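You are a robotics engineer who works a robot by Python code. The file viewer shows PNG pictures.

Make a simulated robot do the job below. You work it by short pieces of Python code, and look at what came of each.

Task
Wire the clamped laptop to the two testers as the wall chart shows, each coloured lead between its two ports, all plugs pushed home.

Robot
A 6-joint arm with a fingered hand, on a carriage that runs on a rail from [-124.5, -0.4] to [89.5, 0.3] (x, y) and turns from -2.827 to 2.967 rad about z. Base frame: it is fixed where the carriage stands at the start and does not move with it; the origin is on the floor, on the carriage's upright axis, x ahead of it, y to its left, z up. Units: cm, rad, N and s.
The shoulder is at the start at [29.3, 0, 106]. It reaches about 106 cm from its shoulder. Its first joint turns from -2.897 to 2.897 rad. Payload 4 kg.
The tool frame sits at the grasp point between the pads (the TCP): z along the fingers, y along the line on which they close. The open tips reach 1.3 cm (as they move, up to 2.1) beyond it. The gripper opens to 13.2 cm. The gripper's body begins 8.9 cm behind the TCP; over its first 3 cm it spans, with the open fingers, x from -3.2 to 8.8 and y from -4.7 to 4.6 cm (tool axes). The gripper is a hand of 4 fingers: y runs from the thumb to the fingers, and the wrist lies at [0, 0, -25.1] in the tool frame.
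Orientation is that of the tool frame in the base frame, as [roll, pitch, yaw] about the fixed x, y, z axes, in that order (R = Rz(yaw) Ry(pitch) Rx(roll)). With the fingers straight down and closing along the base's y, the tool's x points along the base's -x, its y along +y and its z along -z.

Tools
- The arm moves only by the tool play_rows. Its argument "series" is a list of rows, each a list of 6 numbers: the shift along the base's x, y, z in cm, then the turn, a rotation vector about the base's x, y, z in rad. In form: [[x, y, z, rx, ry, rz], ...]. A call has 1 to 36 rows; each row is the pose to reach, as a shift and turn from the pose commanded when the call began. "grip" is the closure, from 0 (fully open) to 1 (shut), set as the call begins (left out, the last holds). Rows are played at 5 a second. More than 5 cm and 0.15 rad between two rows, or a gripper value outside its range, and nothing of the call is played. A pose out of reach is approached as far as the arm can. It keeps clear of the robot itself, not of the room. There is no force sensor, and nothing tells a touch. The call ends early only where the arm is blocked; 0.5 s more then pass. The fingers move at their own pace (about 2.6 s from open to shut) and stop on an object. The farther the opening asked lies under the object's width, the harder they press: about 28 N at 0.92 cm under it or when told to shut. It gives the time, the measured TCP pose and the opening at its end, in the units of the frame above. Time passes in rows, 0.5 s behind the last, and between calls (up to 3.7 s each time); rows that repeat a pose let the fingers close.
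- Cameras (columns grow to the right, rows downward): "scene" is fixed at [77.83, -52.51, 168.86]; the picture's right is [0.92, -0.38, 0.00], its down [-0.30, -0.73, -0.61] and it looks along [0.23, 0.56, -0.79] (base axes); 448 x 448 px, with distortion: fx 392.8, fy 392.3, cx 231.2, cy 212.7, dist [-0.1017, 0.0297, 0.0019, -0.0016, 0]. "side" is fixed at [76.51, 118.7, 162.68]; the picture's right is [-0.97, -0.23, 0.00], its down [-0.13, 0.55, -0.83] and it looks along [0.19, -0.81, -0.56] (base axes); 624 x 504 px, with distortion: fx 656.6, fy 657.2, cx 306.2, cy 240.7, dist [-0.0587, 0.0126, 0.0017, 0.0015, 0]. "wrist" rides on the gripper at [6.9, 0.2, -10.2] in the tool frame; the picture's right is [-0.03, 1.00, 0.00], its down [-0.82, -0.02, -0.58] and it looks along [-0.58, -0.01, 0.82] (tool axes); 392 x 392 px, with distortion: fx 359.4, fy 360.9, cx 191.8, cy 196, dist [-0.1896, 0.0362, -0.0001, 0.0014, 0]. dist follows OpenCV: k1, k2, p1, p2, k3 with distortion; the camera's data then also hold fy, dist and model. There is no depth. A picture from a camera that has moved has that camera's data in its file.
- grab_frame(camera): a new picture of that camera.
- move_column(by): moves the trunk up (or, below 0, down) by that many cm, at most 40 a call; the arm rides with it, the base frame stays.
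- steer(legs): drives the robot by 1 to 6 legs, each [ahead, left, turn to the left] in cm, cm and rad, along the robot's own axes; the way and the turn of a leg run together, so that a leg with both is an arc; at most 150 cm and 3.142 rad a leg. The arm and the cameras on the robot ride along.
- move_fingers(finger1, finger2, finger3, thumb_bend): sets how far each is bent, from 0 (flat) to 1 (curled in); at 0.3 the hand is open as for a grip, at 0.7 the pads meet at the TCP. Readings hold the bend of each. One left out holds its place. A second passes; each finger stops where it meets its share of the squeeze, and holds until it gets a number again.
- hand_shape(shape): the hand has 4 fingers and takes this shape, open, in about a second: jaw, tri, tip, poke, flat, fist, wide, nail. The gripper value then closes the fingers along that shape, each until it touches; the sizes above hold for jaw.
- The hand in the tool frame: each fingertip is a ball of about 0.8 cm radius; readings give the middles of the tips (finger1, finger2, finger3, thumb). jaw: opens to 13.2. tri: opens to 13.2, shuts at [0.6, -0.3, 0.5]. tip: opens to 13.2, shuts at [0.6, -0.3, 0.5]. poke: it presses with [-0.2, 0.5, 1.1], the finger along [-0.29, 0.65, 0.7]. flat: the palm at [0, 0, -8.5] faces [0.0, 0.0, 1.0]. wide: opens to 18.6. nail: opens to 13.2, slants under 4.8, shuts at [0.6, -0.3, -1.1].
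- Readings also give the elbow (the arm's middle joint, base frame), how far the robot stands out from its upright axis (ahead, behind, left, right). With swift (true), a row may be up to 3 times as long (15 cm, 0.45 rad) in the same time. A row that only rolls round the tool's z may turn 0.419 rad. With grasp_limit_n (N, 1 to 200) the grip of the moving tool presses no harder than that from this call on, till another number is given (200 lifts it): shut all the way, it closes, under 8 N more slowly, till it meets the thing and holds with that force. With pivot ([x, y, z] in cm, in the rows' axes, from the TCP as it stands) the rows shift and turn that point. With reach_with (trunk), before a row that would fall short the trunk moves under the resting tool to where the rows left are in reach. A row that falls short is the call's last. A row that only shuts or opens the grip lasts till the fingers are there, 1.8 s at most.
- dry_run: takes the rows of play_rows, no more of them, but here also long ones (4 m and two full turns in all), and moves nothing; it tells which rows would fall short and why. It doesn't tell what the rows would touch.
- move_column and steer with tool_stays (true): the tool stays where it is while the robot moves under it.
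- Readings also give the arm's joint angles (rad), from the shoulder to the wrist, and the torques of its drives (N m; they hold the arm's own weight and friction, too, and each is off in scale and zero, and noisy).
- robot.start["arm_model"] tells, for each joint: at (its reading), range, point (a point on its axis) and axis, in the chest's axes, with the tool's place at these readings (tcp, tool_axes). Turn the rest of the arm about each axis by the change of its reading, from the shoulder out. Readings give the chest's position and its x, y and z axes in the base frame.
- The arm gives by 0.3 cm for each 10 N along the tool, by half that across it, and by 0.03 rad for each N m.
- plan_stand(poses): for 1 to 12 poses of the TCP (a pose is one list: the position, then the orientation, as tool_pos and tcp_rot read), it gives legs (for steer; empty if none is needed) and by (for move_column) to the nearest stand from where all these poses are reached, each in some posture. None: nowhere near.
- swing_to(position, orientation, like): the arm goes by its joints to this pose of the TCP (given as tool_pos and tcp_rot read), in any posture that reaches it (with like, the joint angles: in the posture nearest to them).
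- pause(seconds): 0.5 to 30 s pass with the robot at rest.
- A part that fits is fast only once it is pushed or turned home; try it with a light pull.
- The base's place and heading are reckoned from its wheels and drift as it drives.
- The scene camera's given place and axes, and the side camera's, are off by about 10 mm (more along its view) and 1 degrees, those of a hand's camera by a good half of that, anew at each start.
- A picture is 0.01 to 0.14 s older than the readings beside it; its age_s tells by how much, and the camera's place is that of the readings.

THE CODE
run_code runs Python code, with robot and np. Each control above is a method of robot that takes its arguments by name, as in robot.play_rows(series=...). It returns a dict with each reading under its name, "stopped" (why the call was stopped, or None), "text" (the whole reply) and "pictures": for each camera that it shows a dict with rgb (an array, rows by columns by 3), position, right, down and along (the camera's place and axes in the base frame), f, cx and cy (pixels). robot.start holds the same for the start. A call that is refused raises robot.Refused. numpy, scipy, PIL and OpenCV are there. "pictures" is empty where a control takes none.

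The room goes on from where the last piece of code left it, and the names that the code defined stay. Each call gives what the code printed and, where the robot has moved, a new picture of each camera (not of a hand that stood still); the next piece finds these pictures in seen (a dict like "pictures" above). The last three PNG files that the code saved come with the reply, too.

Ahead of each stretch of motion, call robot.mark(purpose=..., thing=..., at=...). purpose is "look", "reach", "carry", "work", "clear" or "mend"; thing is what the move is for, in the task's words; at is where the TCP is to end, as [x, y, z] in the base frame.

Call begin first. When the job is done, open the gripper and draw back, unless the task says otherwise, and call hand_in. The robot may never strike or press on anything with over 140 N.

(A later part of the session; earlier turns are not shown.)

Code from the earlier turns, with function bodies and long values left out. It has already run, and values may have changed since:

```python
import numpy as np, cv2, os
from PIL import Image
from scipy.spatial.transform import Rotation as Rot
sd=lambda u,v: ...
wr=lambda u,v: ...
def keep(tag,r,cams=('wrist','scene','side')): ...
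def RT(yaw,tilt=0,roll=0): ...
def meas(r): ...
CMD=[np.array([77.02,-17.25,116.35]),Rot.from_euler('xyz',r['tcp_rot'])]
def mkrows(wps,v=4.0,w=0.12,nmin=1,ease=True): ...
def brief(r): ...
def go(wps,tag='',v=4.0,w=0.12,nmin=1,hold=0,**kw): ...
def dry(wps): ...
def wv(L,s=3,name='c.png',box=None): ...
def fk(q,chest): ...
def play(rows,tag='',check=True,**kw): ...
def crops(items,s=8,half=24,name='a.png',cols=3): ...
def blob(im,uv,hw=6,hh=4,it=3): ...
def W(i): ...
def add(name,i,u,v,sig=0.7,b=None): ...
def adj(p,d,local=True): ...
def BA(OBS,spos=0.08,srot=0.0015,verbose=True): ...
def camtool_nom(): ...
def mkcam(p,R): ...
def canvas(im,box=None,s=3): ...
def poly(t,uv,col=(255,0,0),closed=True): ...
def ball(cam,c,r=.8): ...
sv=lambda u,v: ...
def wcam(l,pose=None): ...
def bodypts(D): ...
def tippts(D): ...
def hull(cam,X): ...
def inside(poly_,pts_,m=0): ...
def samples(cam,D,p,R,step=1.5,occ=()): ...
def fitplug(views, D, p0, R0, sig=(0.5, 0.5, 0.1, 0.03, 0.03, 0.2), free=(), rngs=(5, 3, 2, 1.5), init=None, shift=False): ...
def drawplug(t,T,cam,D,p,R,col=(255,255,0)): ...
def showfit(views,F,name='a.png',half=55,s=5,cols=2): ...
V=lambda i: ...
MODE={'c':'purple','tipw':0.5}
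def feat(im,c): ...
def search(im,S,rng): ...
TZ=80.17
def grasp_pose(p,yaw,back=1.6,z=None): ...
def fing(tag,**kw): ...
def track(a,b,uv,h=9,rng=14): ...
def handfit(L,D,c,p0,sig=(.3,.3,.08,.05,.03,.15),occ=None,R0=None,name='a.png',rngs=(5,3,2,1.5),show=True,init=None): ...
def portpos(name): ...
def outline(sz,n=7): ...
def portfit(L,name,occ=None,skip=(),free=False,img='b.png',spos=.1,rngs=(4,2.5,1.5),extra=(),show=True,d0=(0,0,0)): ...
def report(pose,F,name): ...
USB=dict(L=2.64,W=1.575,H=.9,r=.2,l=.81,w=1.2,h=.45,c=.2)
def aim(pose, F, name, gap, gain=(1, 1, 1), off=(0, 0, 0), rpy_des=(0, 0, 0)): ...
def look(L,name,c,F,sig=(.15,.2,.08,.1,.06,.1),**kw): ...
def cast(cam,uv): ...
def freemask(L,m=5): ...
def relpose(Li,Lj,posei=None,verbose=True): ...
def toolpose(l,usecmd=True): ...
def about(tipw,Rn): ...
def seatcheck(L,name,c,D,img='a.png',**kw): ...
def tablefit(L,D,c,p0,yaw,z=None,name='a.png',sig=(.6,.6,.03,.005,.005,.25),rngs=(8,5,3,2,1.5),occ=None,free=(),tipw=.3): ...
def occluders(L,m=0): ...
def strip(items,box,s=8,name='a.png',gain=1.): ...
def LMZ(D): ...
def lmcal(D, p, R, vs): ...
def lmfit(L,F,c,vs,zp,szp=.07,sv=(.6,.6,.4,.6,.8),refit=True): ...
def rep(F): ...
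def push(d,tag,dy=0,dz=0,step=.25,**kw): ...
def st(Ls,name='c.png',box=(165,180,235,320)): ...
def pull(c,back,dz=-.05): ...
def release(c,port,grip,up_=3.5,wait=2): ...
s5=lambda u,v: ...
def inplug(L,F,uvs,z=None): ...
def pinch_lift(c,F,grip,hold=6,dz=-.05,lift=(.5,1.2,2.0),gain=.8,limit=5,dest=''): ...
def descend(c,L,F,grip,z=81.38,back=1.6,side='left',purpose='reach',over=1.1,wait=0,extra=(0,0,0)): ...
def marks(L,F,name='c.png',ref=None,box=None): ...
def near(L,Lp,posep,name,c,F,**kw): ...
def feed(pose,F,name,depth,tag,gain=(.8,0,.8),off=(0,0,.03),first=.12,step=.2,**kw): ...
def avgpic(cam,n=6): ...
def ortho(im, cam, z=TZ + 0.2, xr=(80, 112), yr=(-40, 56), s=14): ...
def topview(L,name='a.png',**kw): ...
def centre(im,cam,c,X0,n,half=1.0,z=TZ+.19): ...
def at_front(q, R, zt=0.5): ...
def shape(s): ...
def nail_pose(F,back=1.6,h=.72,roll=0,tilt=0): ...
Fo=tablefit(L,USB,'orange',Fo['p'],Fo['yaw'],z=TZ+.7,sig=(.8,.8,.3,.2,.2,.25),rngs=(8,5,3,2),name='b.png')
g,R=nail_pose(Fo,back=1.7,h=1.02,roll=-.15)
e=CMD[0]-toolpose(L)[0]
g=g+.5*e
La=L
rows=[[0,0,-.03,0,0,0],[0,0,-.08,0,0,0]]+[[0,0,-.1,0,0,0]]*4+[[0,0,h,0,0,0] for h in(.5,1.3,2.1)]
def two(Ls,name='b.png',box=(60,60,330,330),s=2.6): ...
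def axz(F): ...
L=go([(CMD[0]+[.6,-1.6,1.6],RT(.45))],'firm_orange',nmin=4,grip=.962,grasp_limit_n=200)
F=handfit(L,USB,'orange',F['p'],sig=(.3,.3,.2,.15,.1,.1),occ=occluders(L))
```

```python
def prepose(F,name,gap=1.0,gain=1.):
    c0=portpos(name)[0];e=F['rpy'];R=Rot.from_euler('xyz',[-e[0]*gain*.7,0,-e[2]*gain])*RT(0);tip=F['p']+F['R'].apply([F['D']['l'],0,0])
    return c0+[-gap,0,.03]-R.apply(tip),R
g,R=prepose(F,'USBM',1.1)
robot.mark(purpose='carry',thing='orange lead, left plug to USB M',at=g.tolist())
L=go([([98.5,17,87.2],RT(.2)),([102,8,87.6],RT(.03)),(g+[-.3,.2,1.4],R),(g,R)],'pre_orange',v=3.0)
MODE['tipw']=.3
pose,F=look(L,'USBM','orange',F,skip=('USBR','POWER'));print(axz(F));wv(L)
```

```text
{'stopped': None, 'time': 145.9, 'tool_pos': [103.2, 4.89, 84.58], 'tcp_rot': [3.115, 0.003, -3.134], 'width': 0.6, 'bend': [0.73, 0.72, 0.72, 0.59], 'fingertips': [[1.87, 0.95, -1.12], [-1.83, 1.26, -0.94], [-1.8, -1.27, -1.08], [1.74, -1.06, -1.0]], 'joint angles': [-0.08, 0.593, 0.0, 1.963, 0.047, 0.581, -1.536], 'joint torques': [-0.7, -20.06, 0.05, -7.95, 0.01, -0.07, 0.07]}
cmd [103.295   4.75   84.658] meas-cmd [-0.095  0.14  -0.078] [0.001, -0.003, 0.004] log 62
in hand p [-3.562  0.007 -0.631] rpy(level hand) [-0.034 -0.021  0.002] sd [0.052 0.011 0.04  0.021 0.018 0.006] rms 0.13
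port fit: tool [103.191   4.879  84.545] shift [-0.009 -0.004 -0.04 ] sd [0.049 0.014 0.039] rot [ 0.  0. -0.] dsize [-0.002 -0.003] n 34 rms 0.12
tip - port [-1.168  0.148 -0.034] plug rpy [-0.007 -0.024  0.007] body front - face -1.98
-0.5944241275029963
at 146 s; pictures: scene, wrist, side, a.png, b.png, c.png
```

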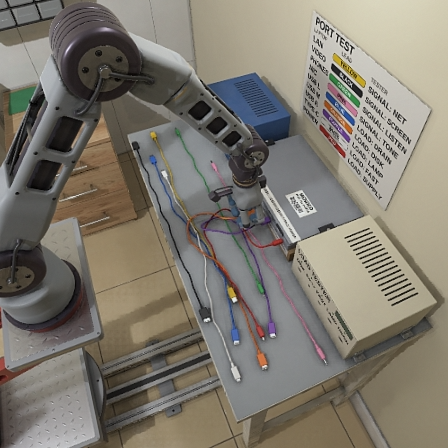

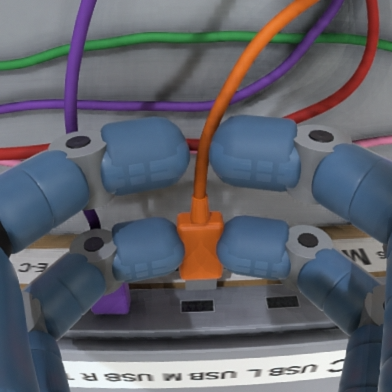

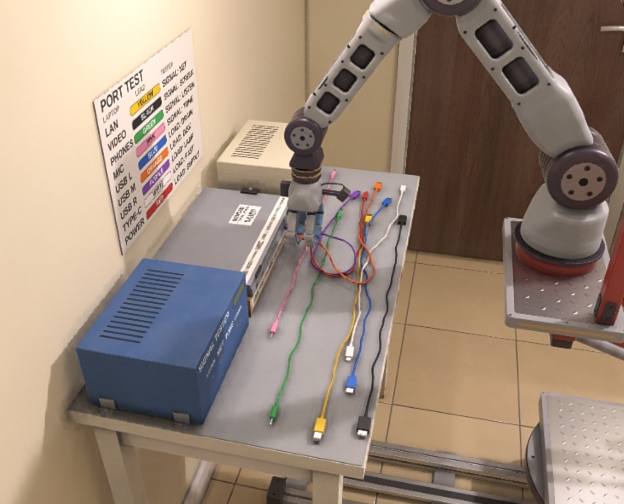

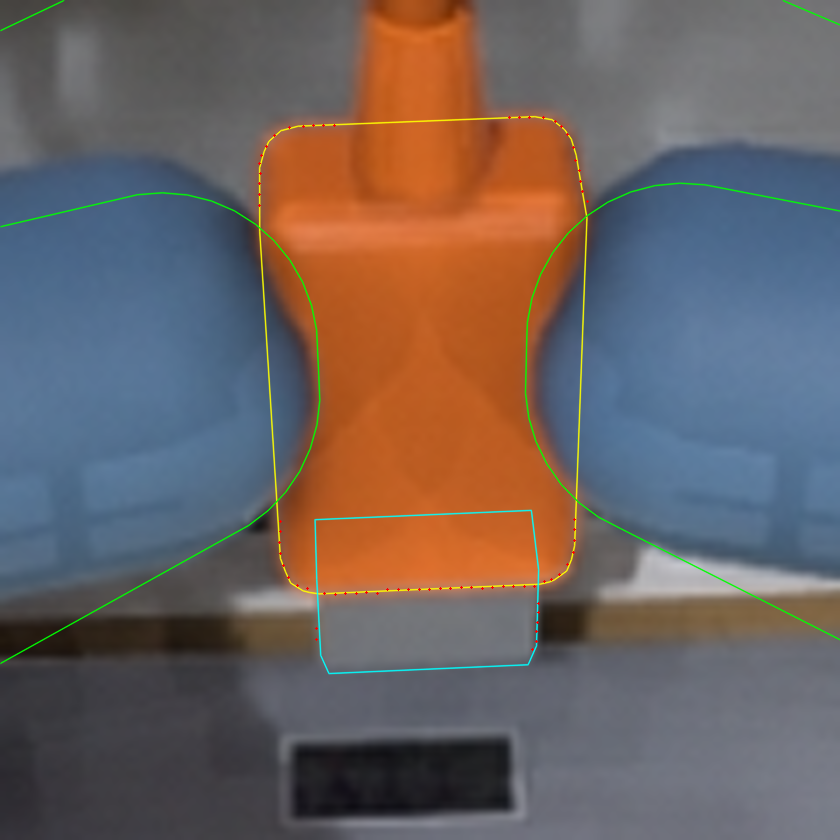

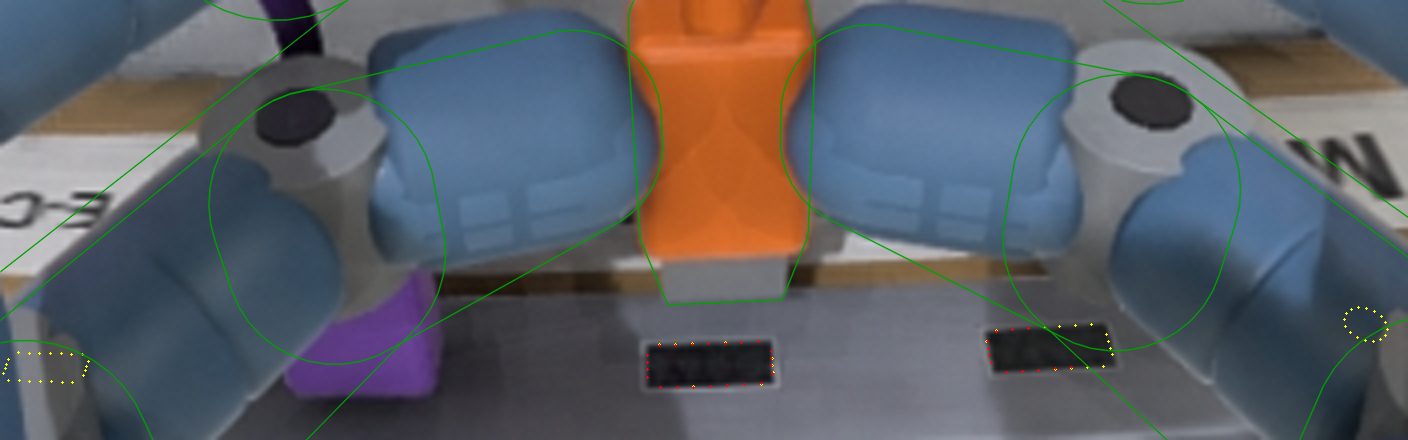

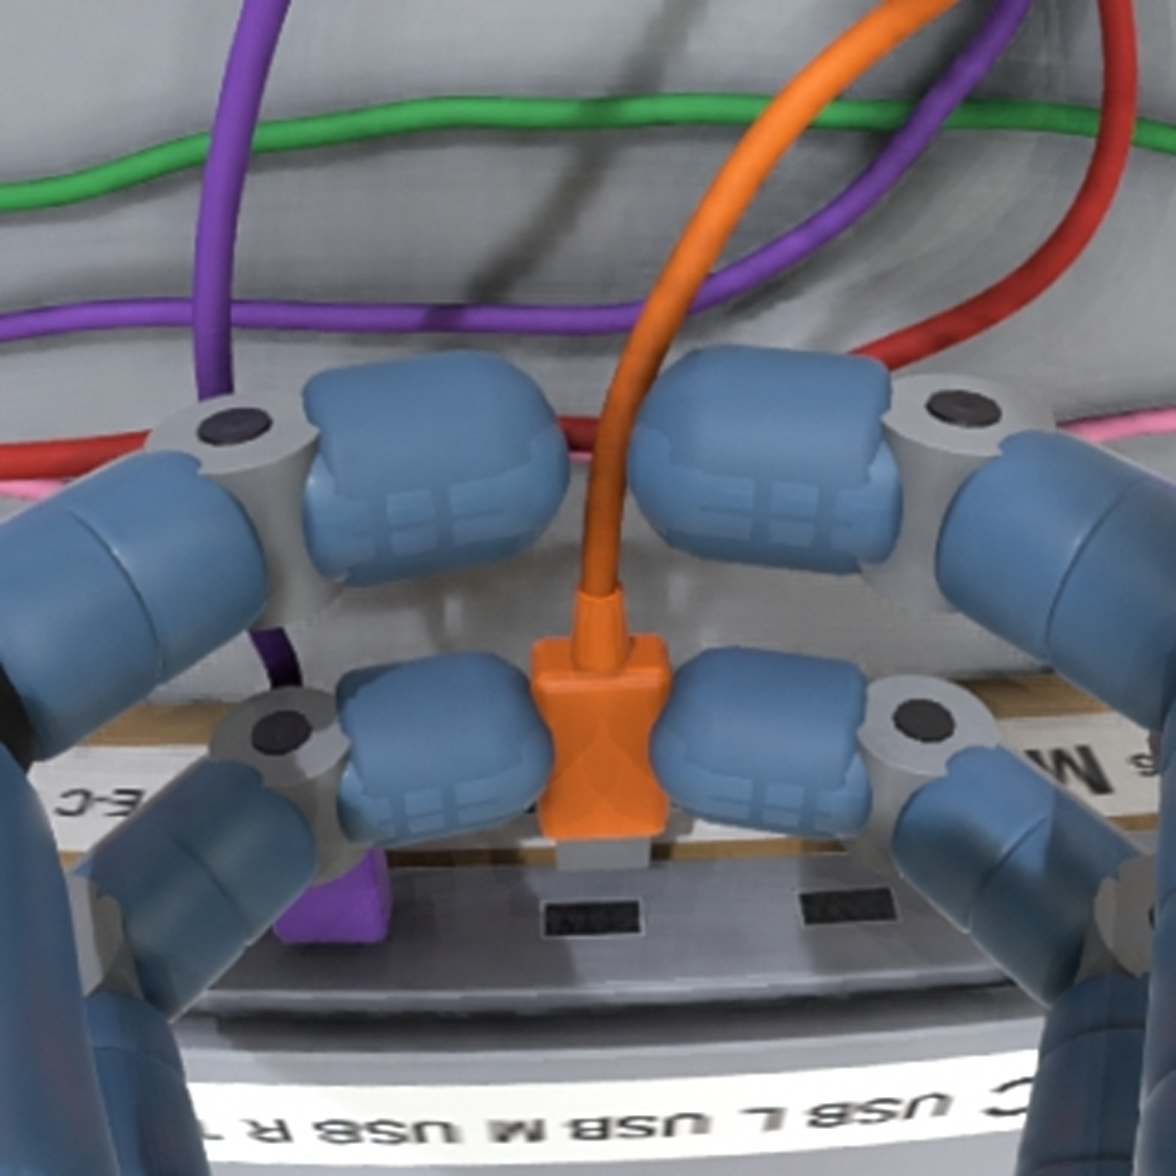

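```python
Lp,posep=L,pose
p1,R1=aim(pose,F,'USBM',.3,gain=(0,0,1),off=(0,0,.04))
robot.mark(purpose='work',thing='orange plug into USB M',at=(p1+[1.1,0,0]).tolist())
L=go([(p1,R1)],'near_orange',nmin=3)
MODE['tipw']=.01
pose,F=near(L,Lp,posep,'USBM','orange',F,skip=('USBR','POWER'))
```

```text
{'stopped': None, 'time': 146.9, 'tool_pos': [104.08, 4.76, 84.8], 'tcp_rot': [3.118, 0.004, 3.14], 'width': 0.61, 'bend': [0.73, 0.72, 0.72, 0.59], 'fingertips': [[1.87, 0.95, -1.12], [-1.83, 1.26, -0.94], [-1.8, -1.27, -1.08], [1.74, -1.06, -1.0]], 'joint angles': [-0.077, 0.602, 0.0, 1.936, 0.042, 0.597, -1.525], 'joint torques': [0.64, -19.29, -0.07, -9.17, -0.08, -0.1, -0.03]}
cmd [104.164   4.634  84.732] meas-cmd [-0.084  0.126  0.068] [-0.002, -0.004, 0.002] log 63
in hand p [-3.575  0.056 -0.641] rpy(level hand) [-0.025 -0.028  0.016] sd [0.024 0.017 0.019 0.023 0.012 0.011] rms 0.24
pic move [ 0.884 -0.13   0.158] [-0.002 -0.003 -0.009] | read move [ 0.876 -0.133  0.249] [-0.002 -0.002 -0.009] n 2005 rms 0.76
tip - port [-0.273  0.04   0.152] plug rpy [-0.002 -0.033  0.012] body front - face -1.08
port fit: tool [103.977   4.77   84.812] shift [-0.1    0.02  -0.023] sd [0.062 0.019 0.052] rot [-0.  0.  0.] dsize [-0.001 -0.001] n 15 rms 0.33
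tip - port [-0.371  0.064  0.256] plug rpy [-0.001 -0.033  0.013] body front - face -1.18
model marks [198.271 223.541 279.354 290.67  212.067]
at 147 s; pictures: scene, wrist, side, a.png, b.png, c.png
```

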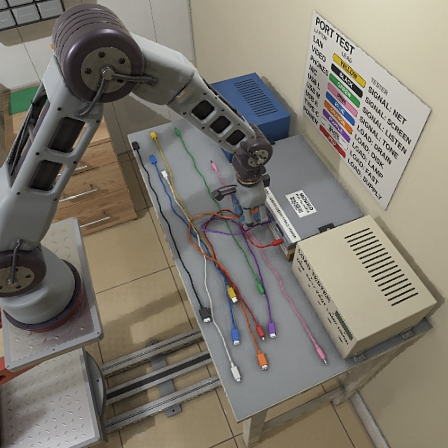

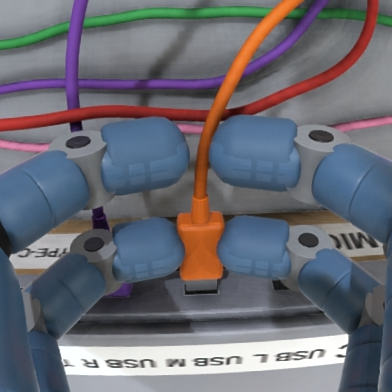

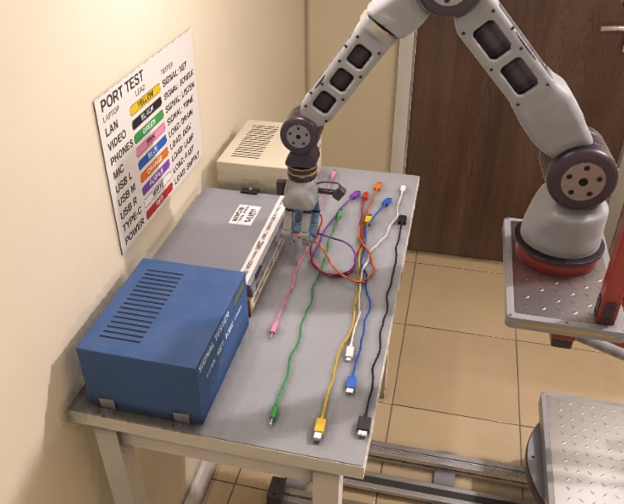

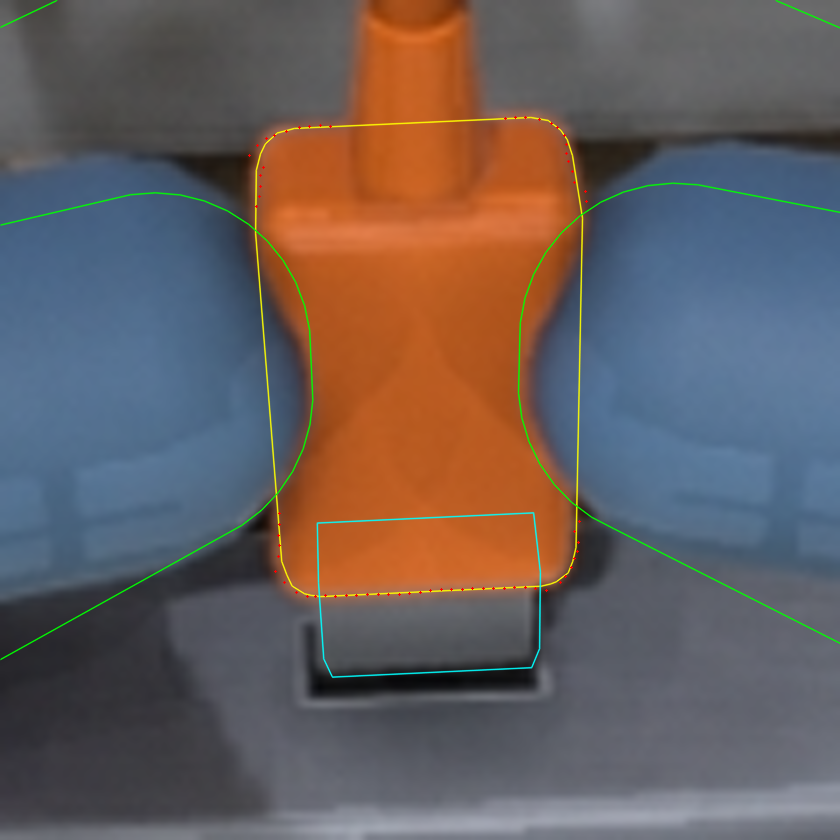

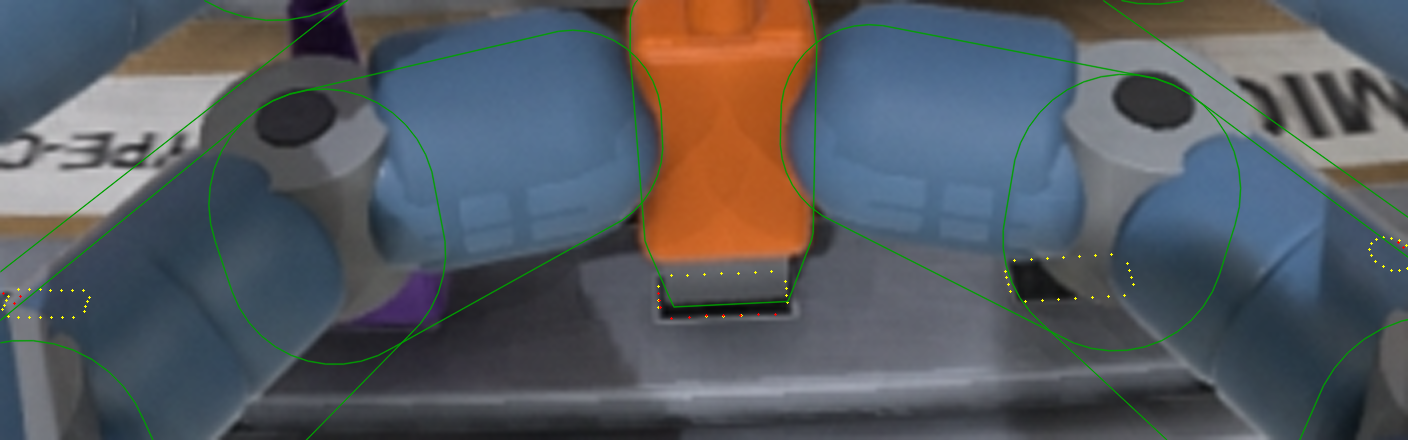

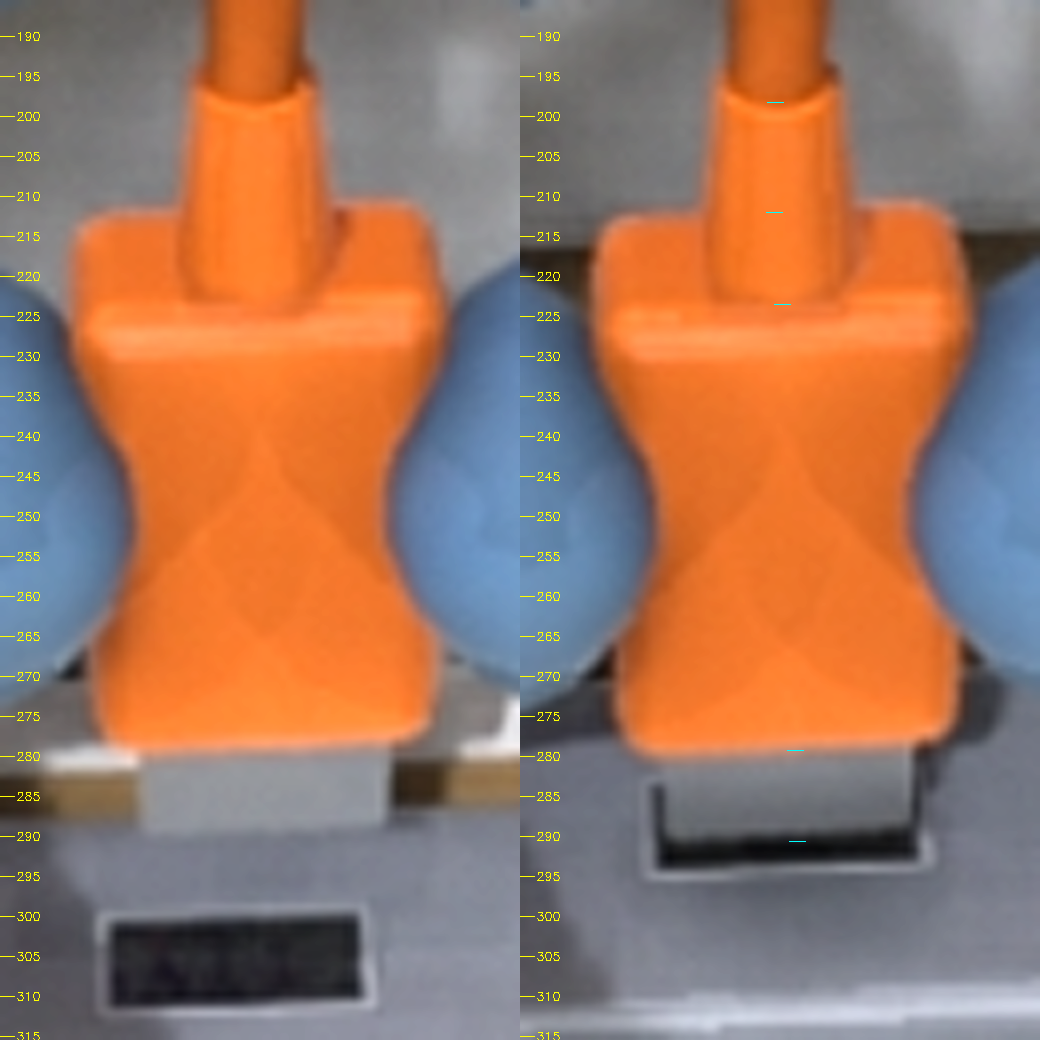

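```python
Ln=L
L=play([[.08,-.01,-.1,0,0,0],[.25,-.01,-.1,0,0,0],[.45,-.01,-.1,0,0,0],[.65,-.01,-.09,0,0,0],[.85,-.01,-.08,0,0,0]],'in_orange')
st([Ln,L],box=(160,190,240,320));relpose(Ln,L);wv(L,name='a.png')
```

```text
{'stopped': None, 'time': 148.1, 'tool_pos': [104.66, 4.66, 84.54], 'tcp_rot': [3.12, 0.002, 3.14], 'width': 0.61, 'bend': [0.73, 0.72, 0.72, 0.59], 'fingertips': [[1.87, 0.95, -1.12], [-1.83, 1.26, -0.94], [-1.8, -1.27, -1.08], [1.74, -1.06, -1.0]], 'joint angles': [-0.077, 0.614, 0.0, 1.916, 0.038, 0.609, -1.524], 'joint torques': [0.25, -21.1, -0.09, -14.14, -0.15, -1.98, 0.03]}
cmd [105.014   4.624  84.652] meas-cmd [-0.354  0.036 -0.112] [-0.004, -0.002, 0.002] log 64
pic move [ 0.515 -0.019 -0.105] [-0.001  0.001  0.001] | read move [ 0.497 -0.035 -0.174] [-0.003  0.003  0.001] n 2204 rms 0.84
at 148 s; pictures: scene, wrist, side, c.png, a.png
```

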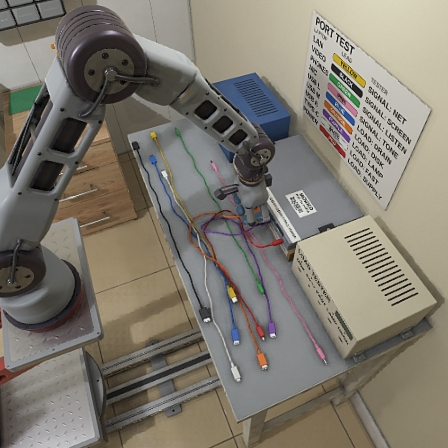

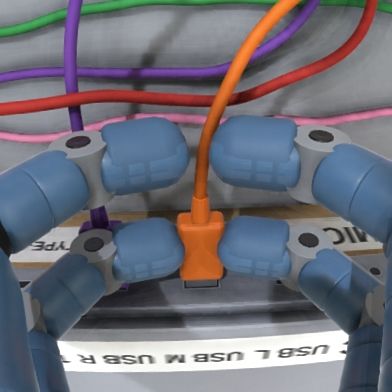

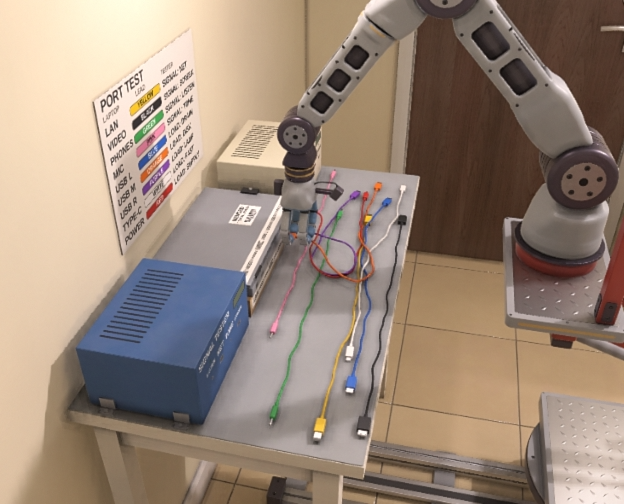

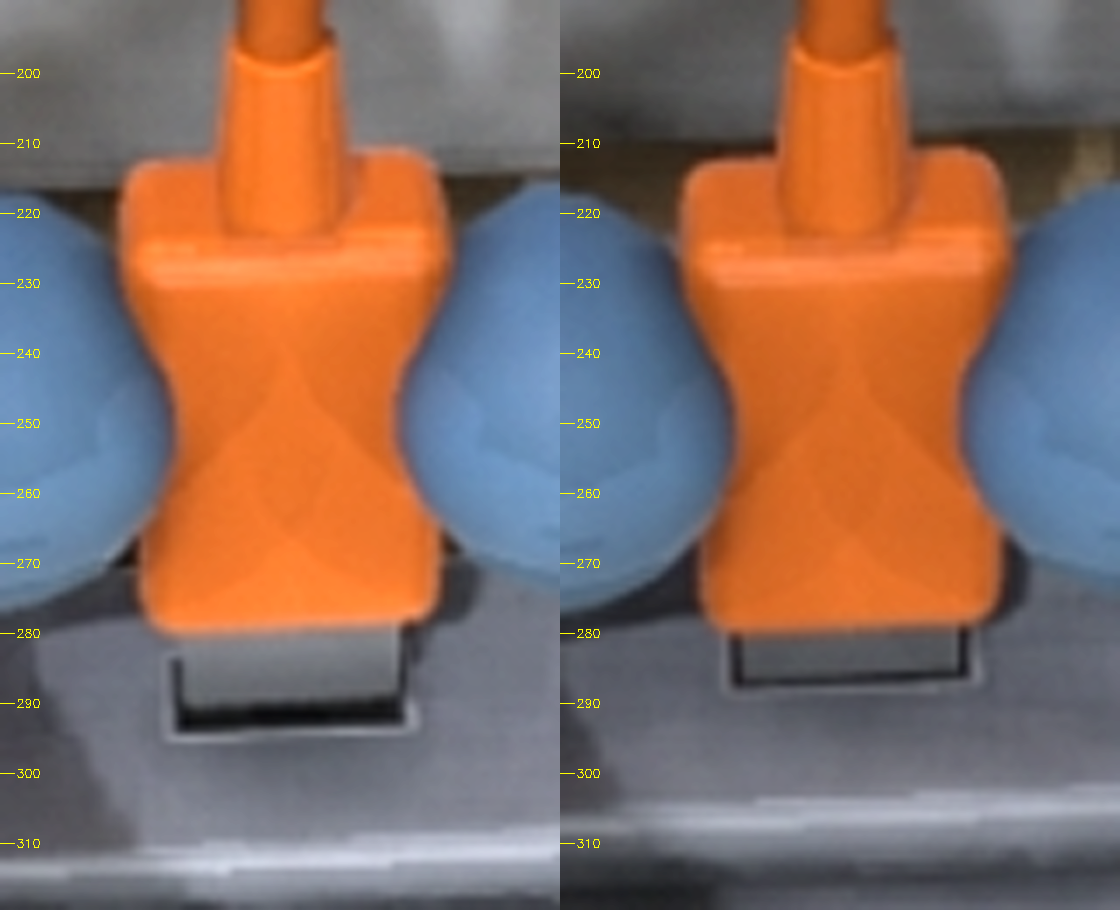

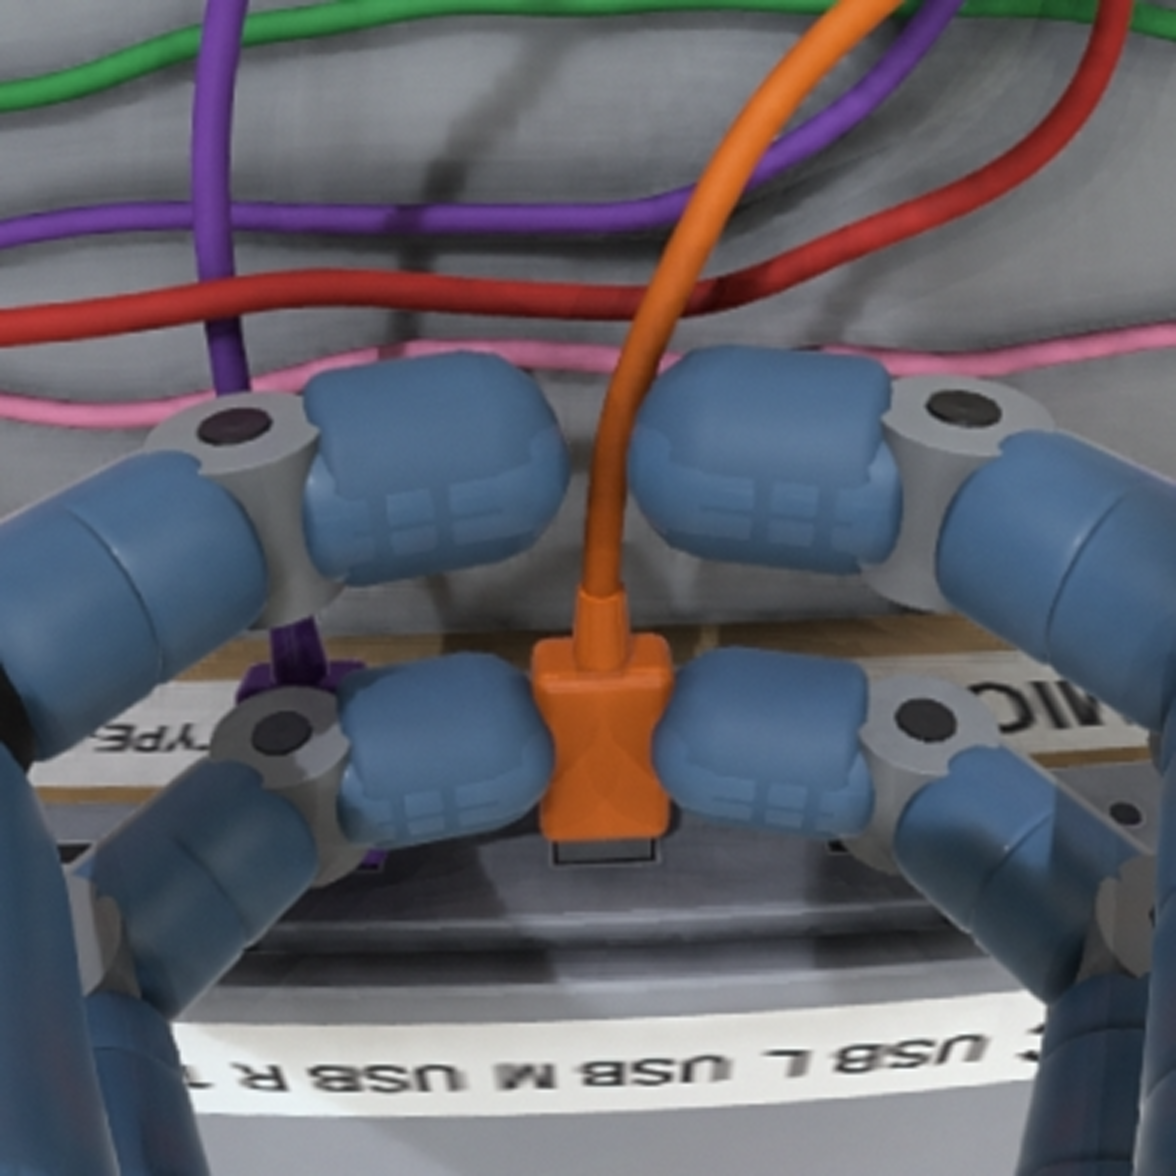

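```python
Li=L
L=push(1.05,'home_orange',dz=.04)
st([Li,L],box=(160,190,240,320));relpose(Li,L);wv(L,name='a.png');print('N',-L['r']['joint torques'][5]/.256)
```

```text
{'stopped': None, 'time': 149.3, 'tool_pos': [105.27, 4.61, 84.66], 'tcp_rot': [3.121, -0.002, 3.14], 'width': 0.61, 'bend': [0.73, 0.72, 0.72, 0.59], 'fingertips': [[1.87, 0.95, -1.12], [-1.82, 1.42, -1.09], [-1.79, -1.34, -1.09], [1.74, -1.06, -1.0]], 'joint angles': [-0.077, 0.627, 0.0, 1.89, 0.035, 0.625, -1.52], 'joint torques': [1.06, -21.19, -0.02, -23.57, -0.22, -4.42, -0.02]}
cmd [106.064   4.624  84.692] meas-cmd [-0.794 -0.014 -0.032] [-0.005, 0.002, 0.002] log 65
pic move [ 0.719 -0.009  0.001] [-0.005 -0.    -0.001] | read move [ 0.708 -0.015  0.064] [-0.001  0.003 -0.001] n 2074 rms 0.88
N 17.265625
at 150 s; pictures: scene, wrist, side, c.png, a.png
```

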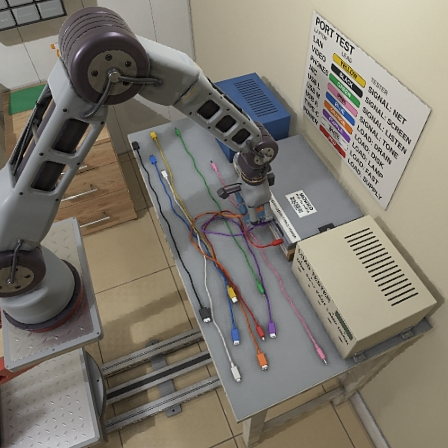

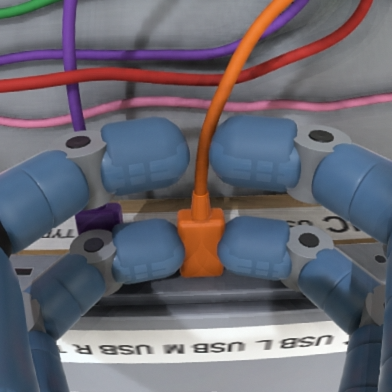

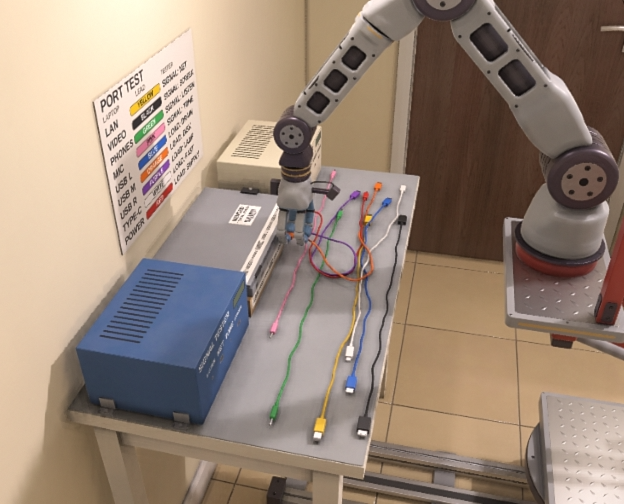

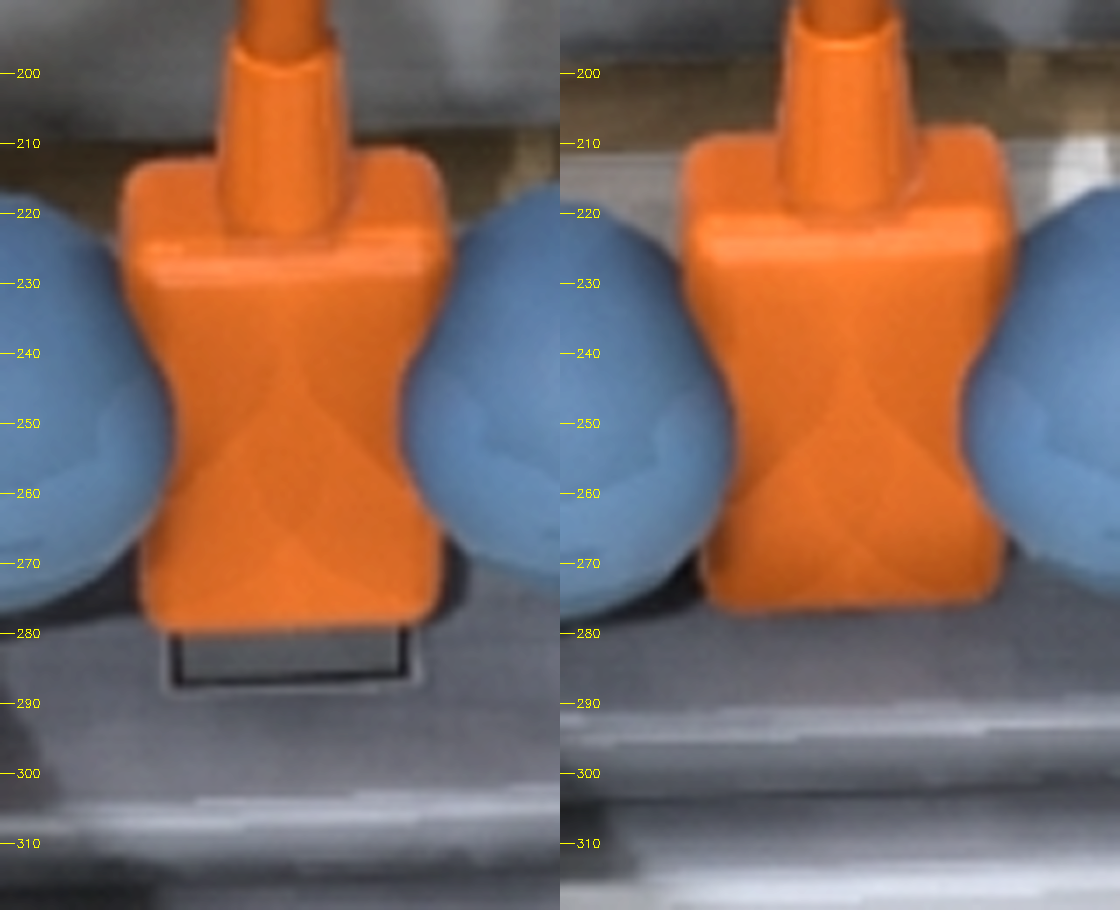

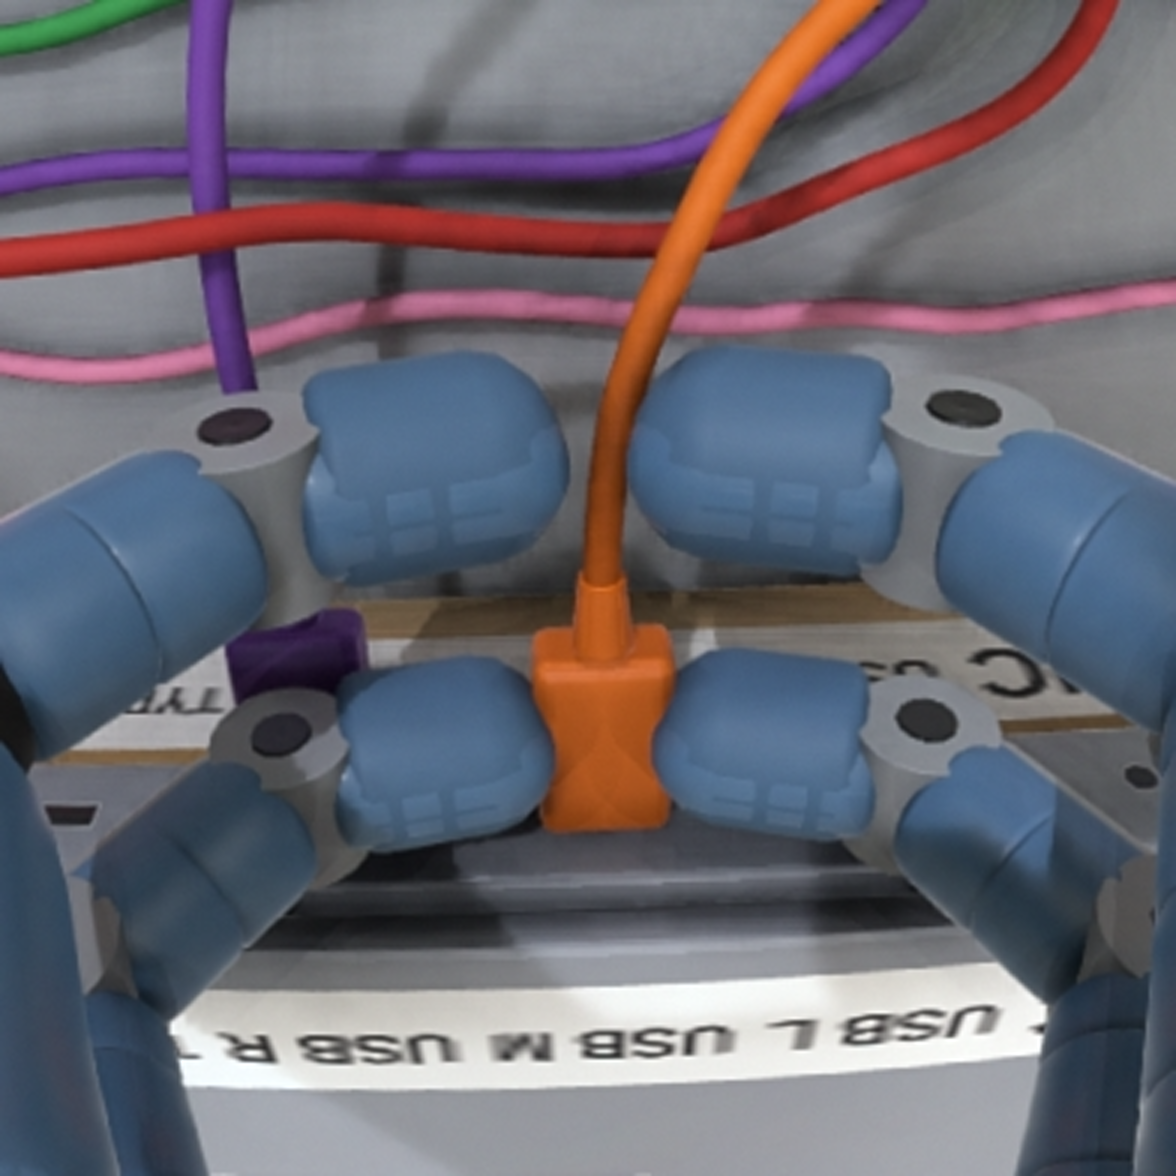

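```python
Lh=L
L=pull('orange',1.12,dz=-.03)
st([Lh,L],box=(160,190,240,320));relpose(Lh,L);print('N',-L['r']['joint torques'][5]/.256)
```

```text
{'stopped': None, 'time': 150.6, 'tool_pos': [105.18, 4.83, 84.73], 'tcp_rot': [3.12, 0.008, 3.14], 'width': 0.62, 'bend': [0.73, 0.72, 0.72, 0.59], 'fingertips': [[1.87, 0.95, -1.12], [-1.89, 1.33, -0.96], [-1.79, -1.34, -1.09], [1.74, -1.06, -1.0]], 'joint angles': [-0.077, 0.618, 0.0, 1.904, 0.038, 0.609, -1.525], 'joint torques': [0.38, -18.78, -0.31, -3.61, 0.12, 1.34, 0.01]}
cmd [104.944   4.624  84.662] meas-cmd [0.236 0.206 0.068] [-0.004, -0.008, 0.002] log 66
pic move [-0.168  0.013  0.053] [ 0.005 -0.008  0.003] | read move [-0.113  0.086  0.073] [ 0.002 -0.01   0.001] n 2427 rms 0.60
N -5.234375
at 151 s; pictures: scene, wrist, side, c.png
```

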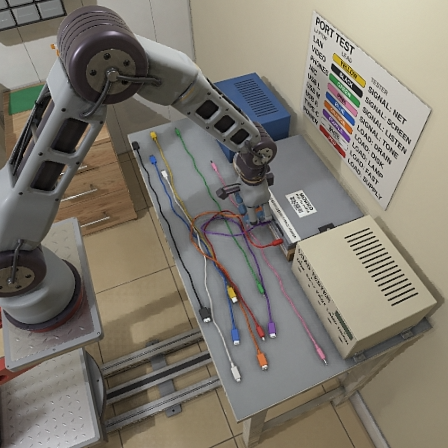

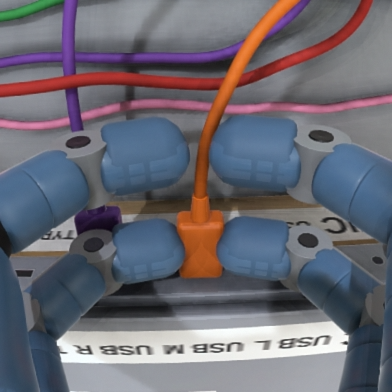

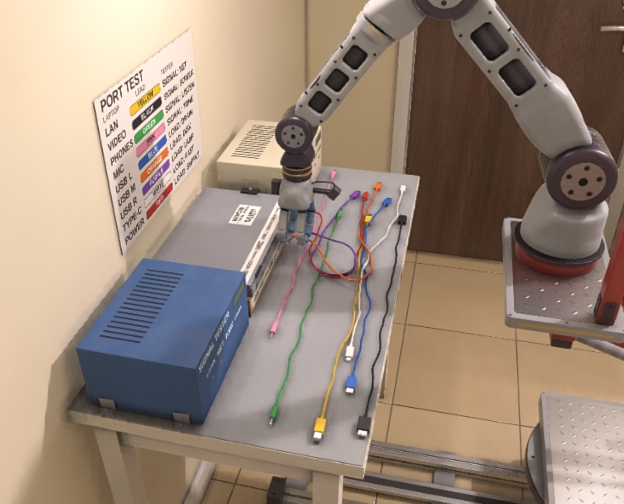

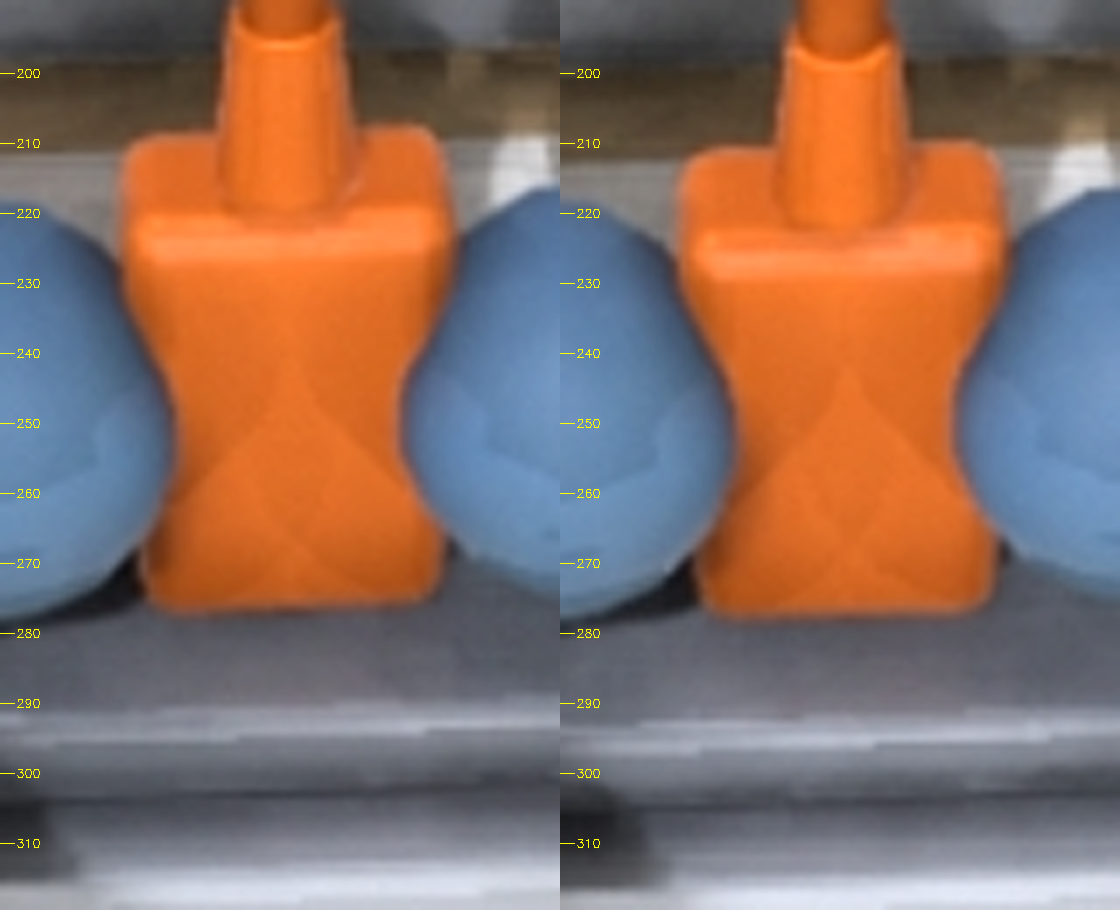

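```python
robot.mark(purpose='clear',thing='orange plug in USB M',at=(CMD[0]+[-1.2,0,4.5]).tolist())
L=play([[.22,0,0,0,0,0]]*2+[[.2,0,.3,0,0,0],[.1,0,1.2,0,0,0],[-.4,0,2.8,0,0,0],[-1.2,0,4.5,0,0,0]],'off_orange',grip=.868,grasp_limit_n=5)
F_=seatcheck(L,'USBM','orange',USB,skip=('USBM','USBR','POWER'));topview(L,'b.png',s=15);wv(L)
```

```text
{'stopped': None, 'time': 152.4, 'tool_pos': [103.67, 4.65, 89.18], 'tcp_rot': [3.117, 0.005, 3.138], 'width': 1.37, 'bend': [0.71, 0.72, 0.72, 0.55], 'fingertips': [[1.84, 1.66, -1.09], [-1.79, 1.44, -1.11], [-1.79, -1.38, -1.07], [1.76, -1.64, -1.01]], 'joint angles': [-0.075, 0.52, 0.0, 1.932, 0.04, 0.684, -1.524], 'joint torques': [-0.52, -18.91, -0.44, -10.1, 0.1, 0.0, 0.0]}
cmd [103.744   4.624  89.162] meas-cmd [-0.074  0.026  0.018] [-0.001, -0.005, -0.0] log 67
port fit: tool [103.693   4.671  89.172] shift [ 0.036  0.013 -0.026] sd [0.057 0.033 0.069] rot [-0.  0.  0.] dsize [ 0. -0.] n 7 rms 0.17
seat: body front - port [-0.015  0.054  0.005] rpy [-0.015 -0.02  -0.101]
at 152 s; pictures: scene, wrist, side, a.png, b.png, c.png
```

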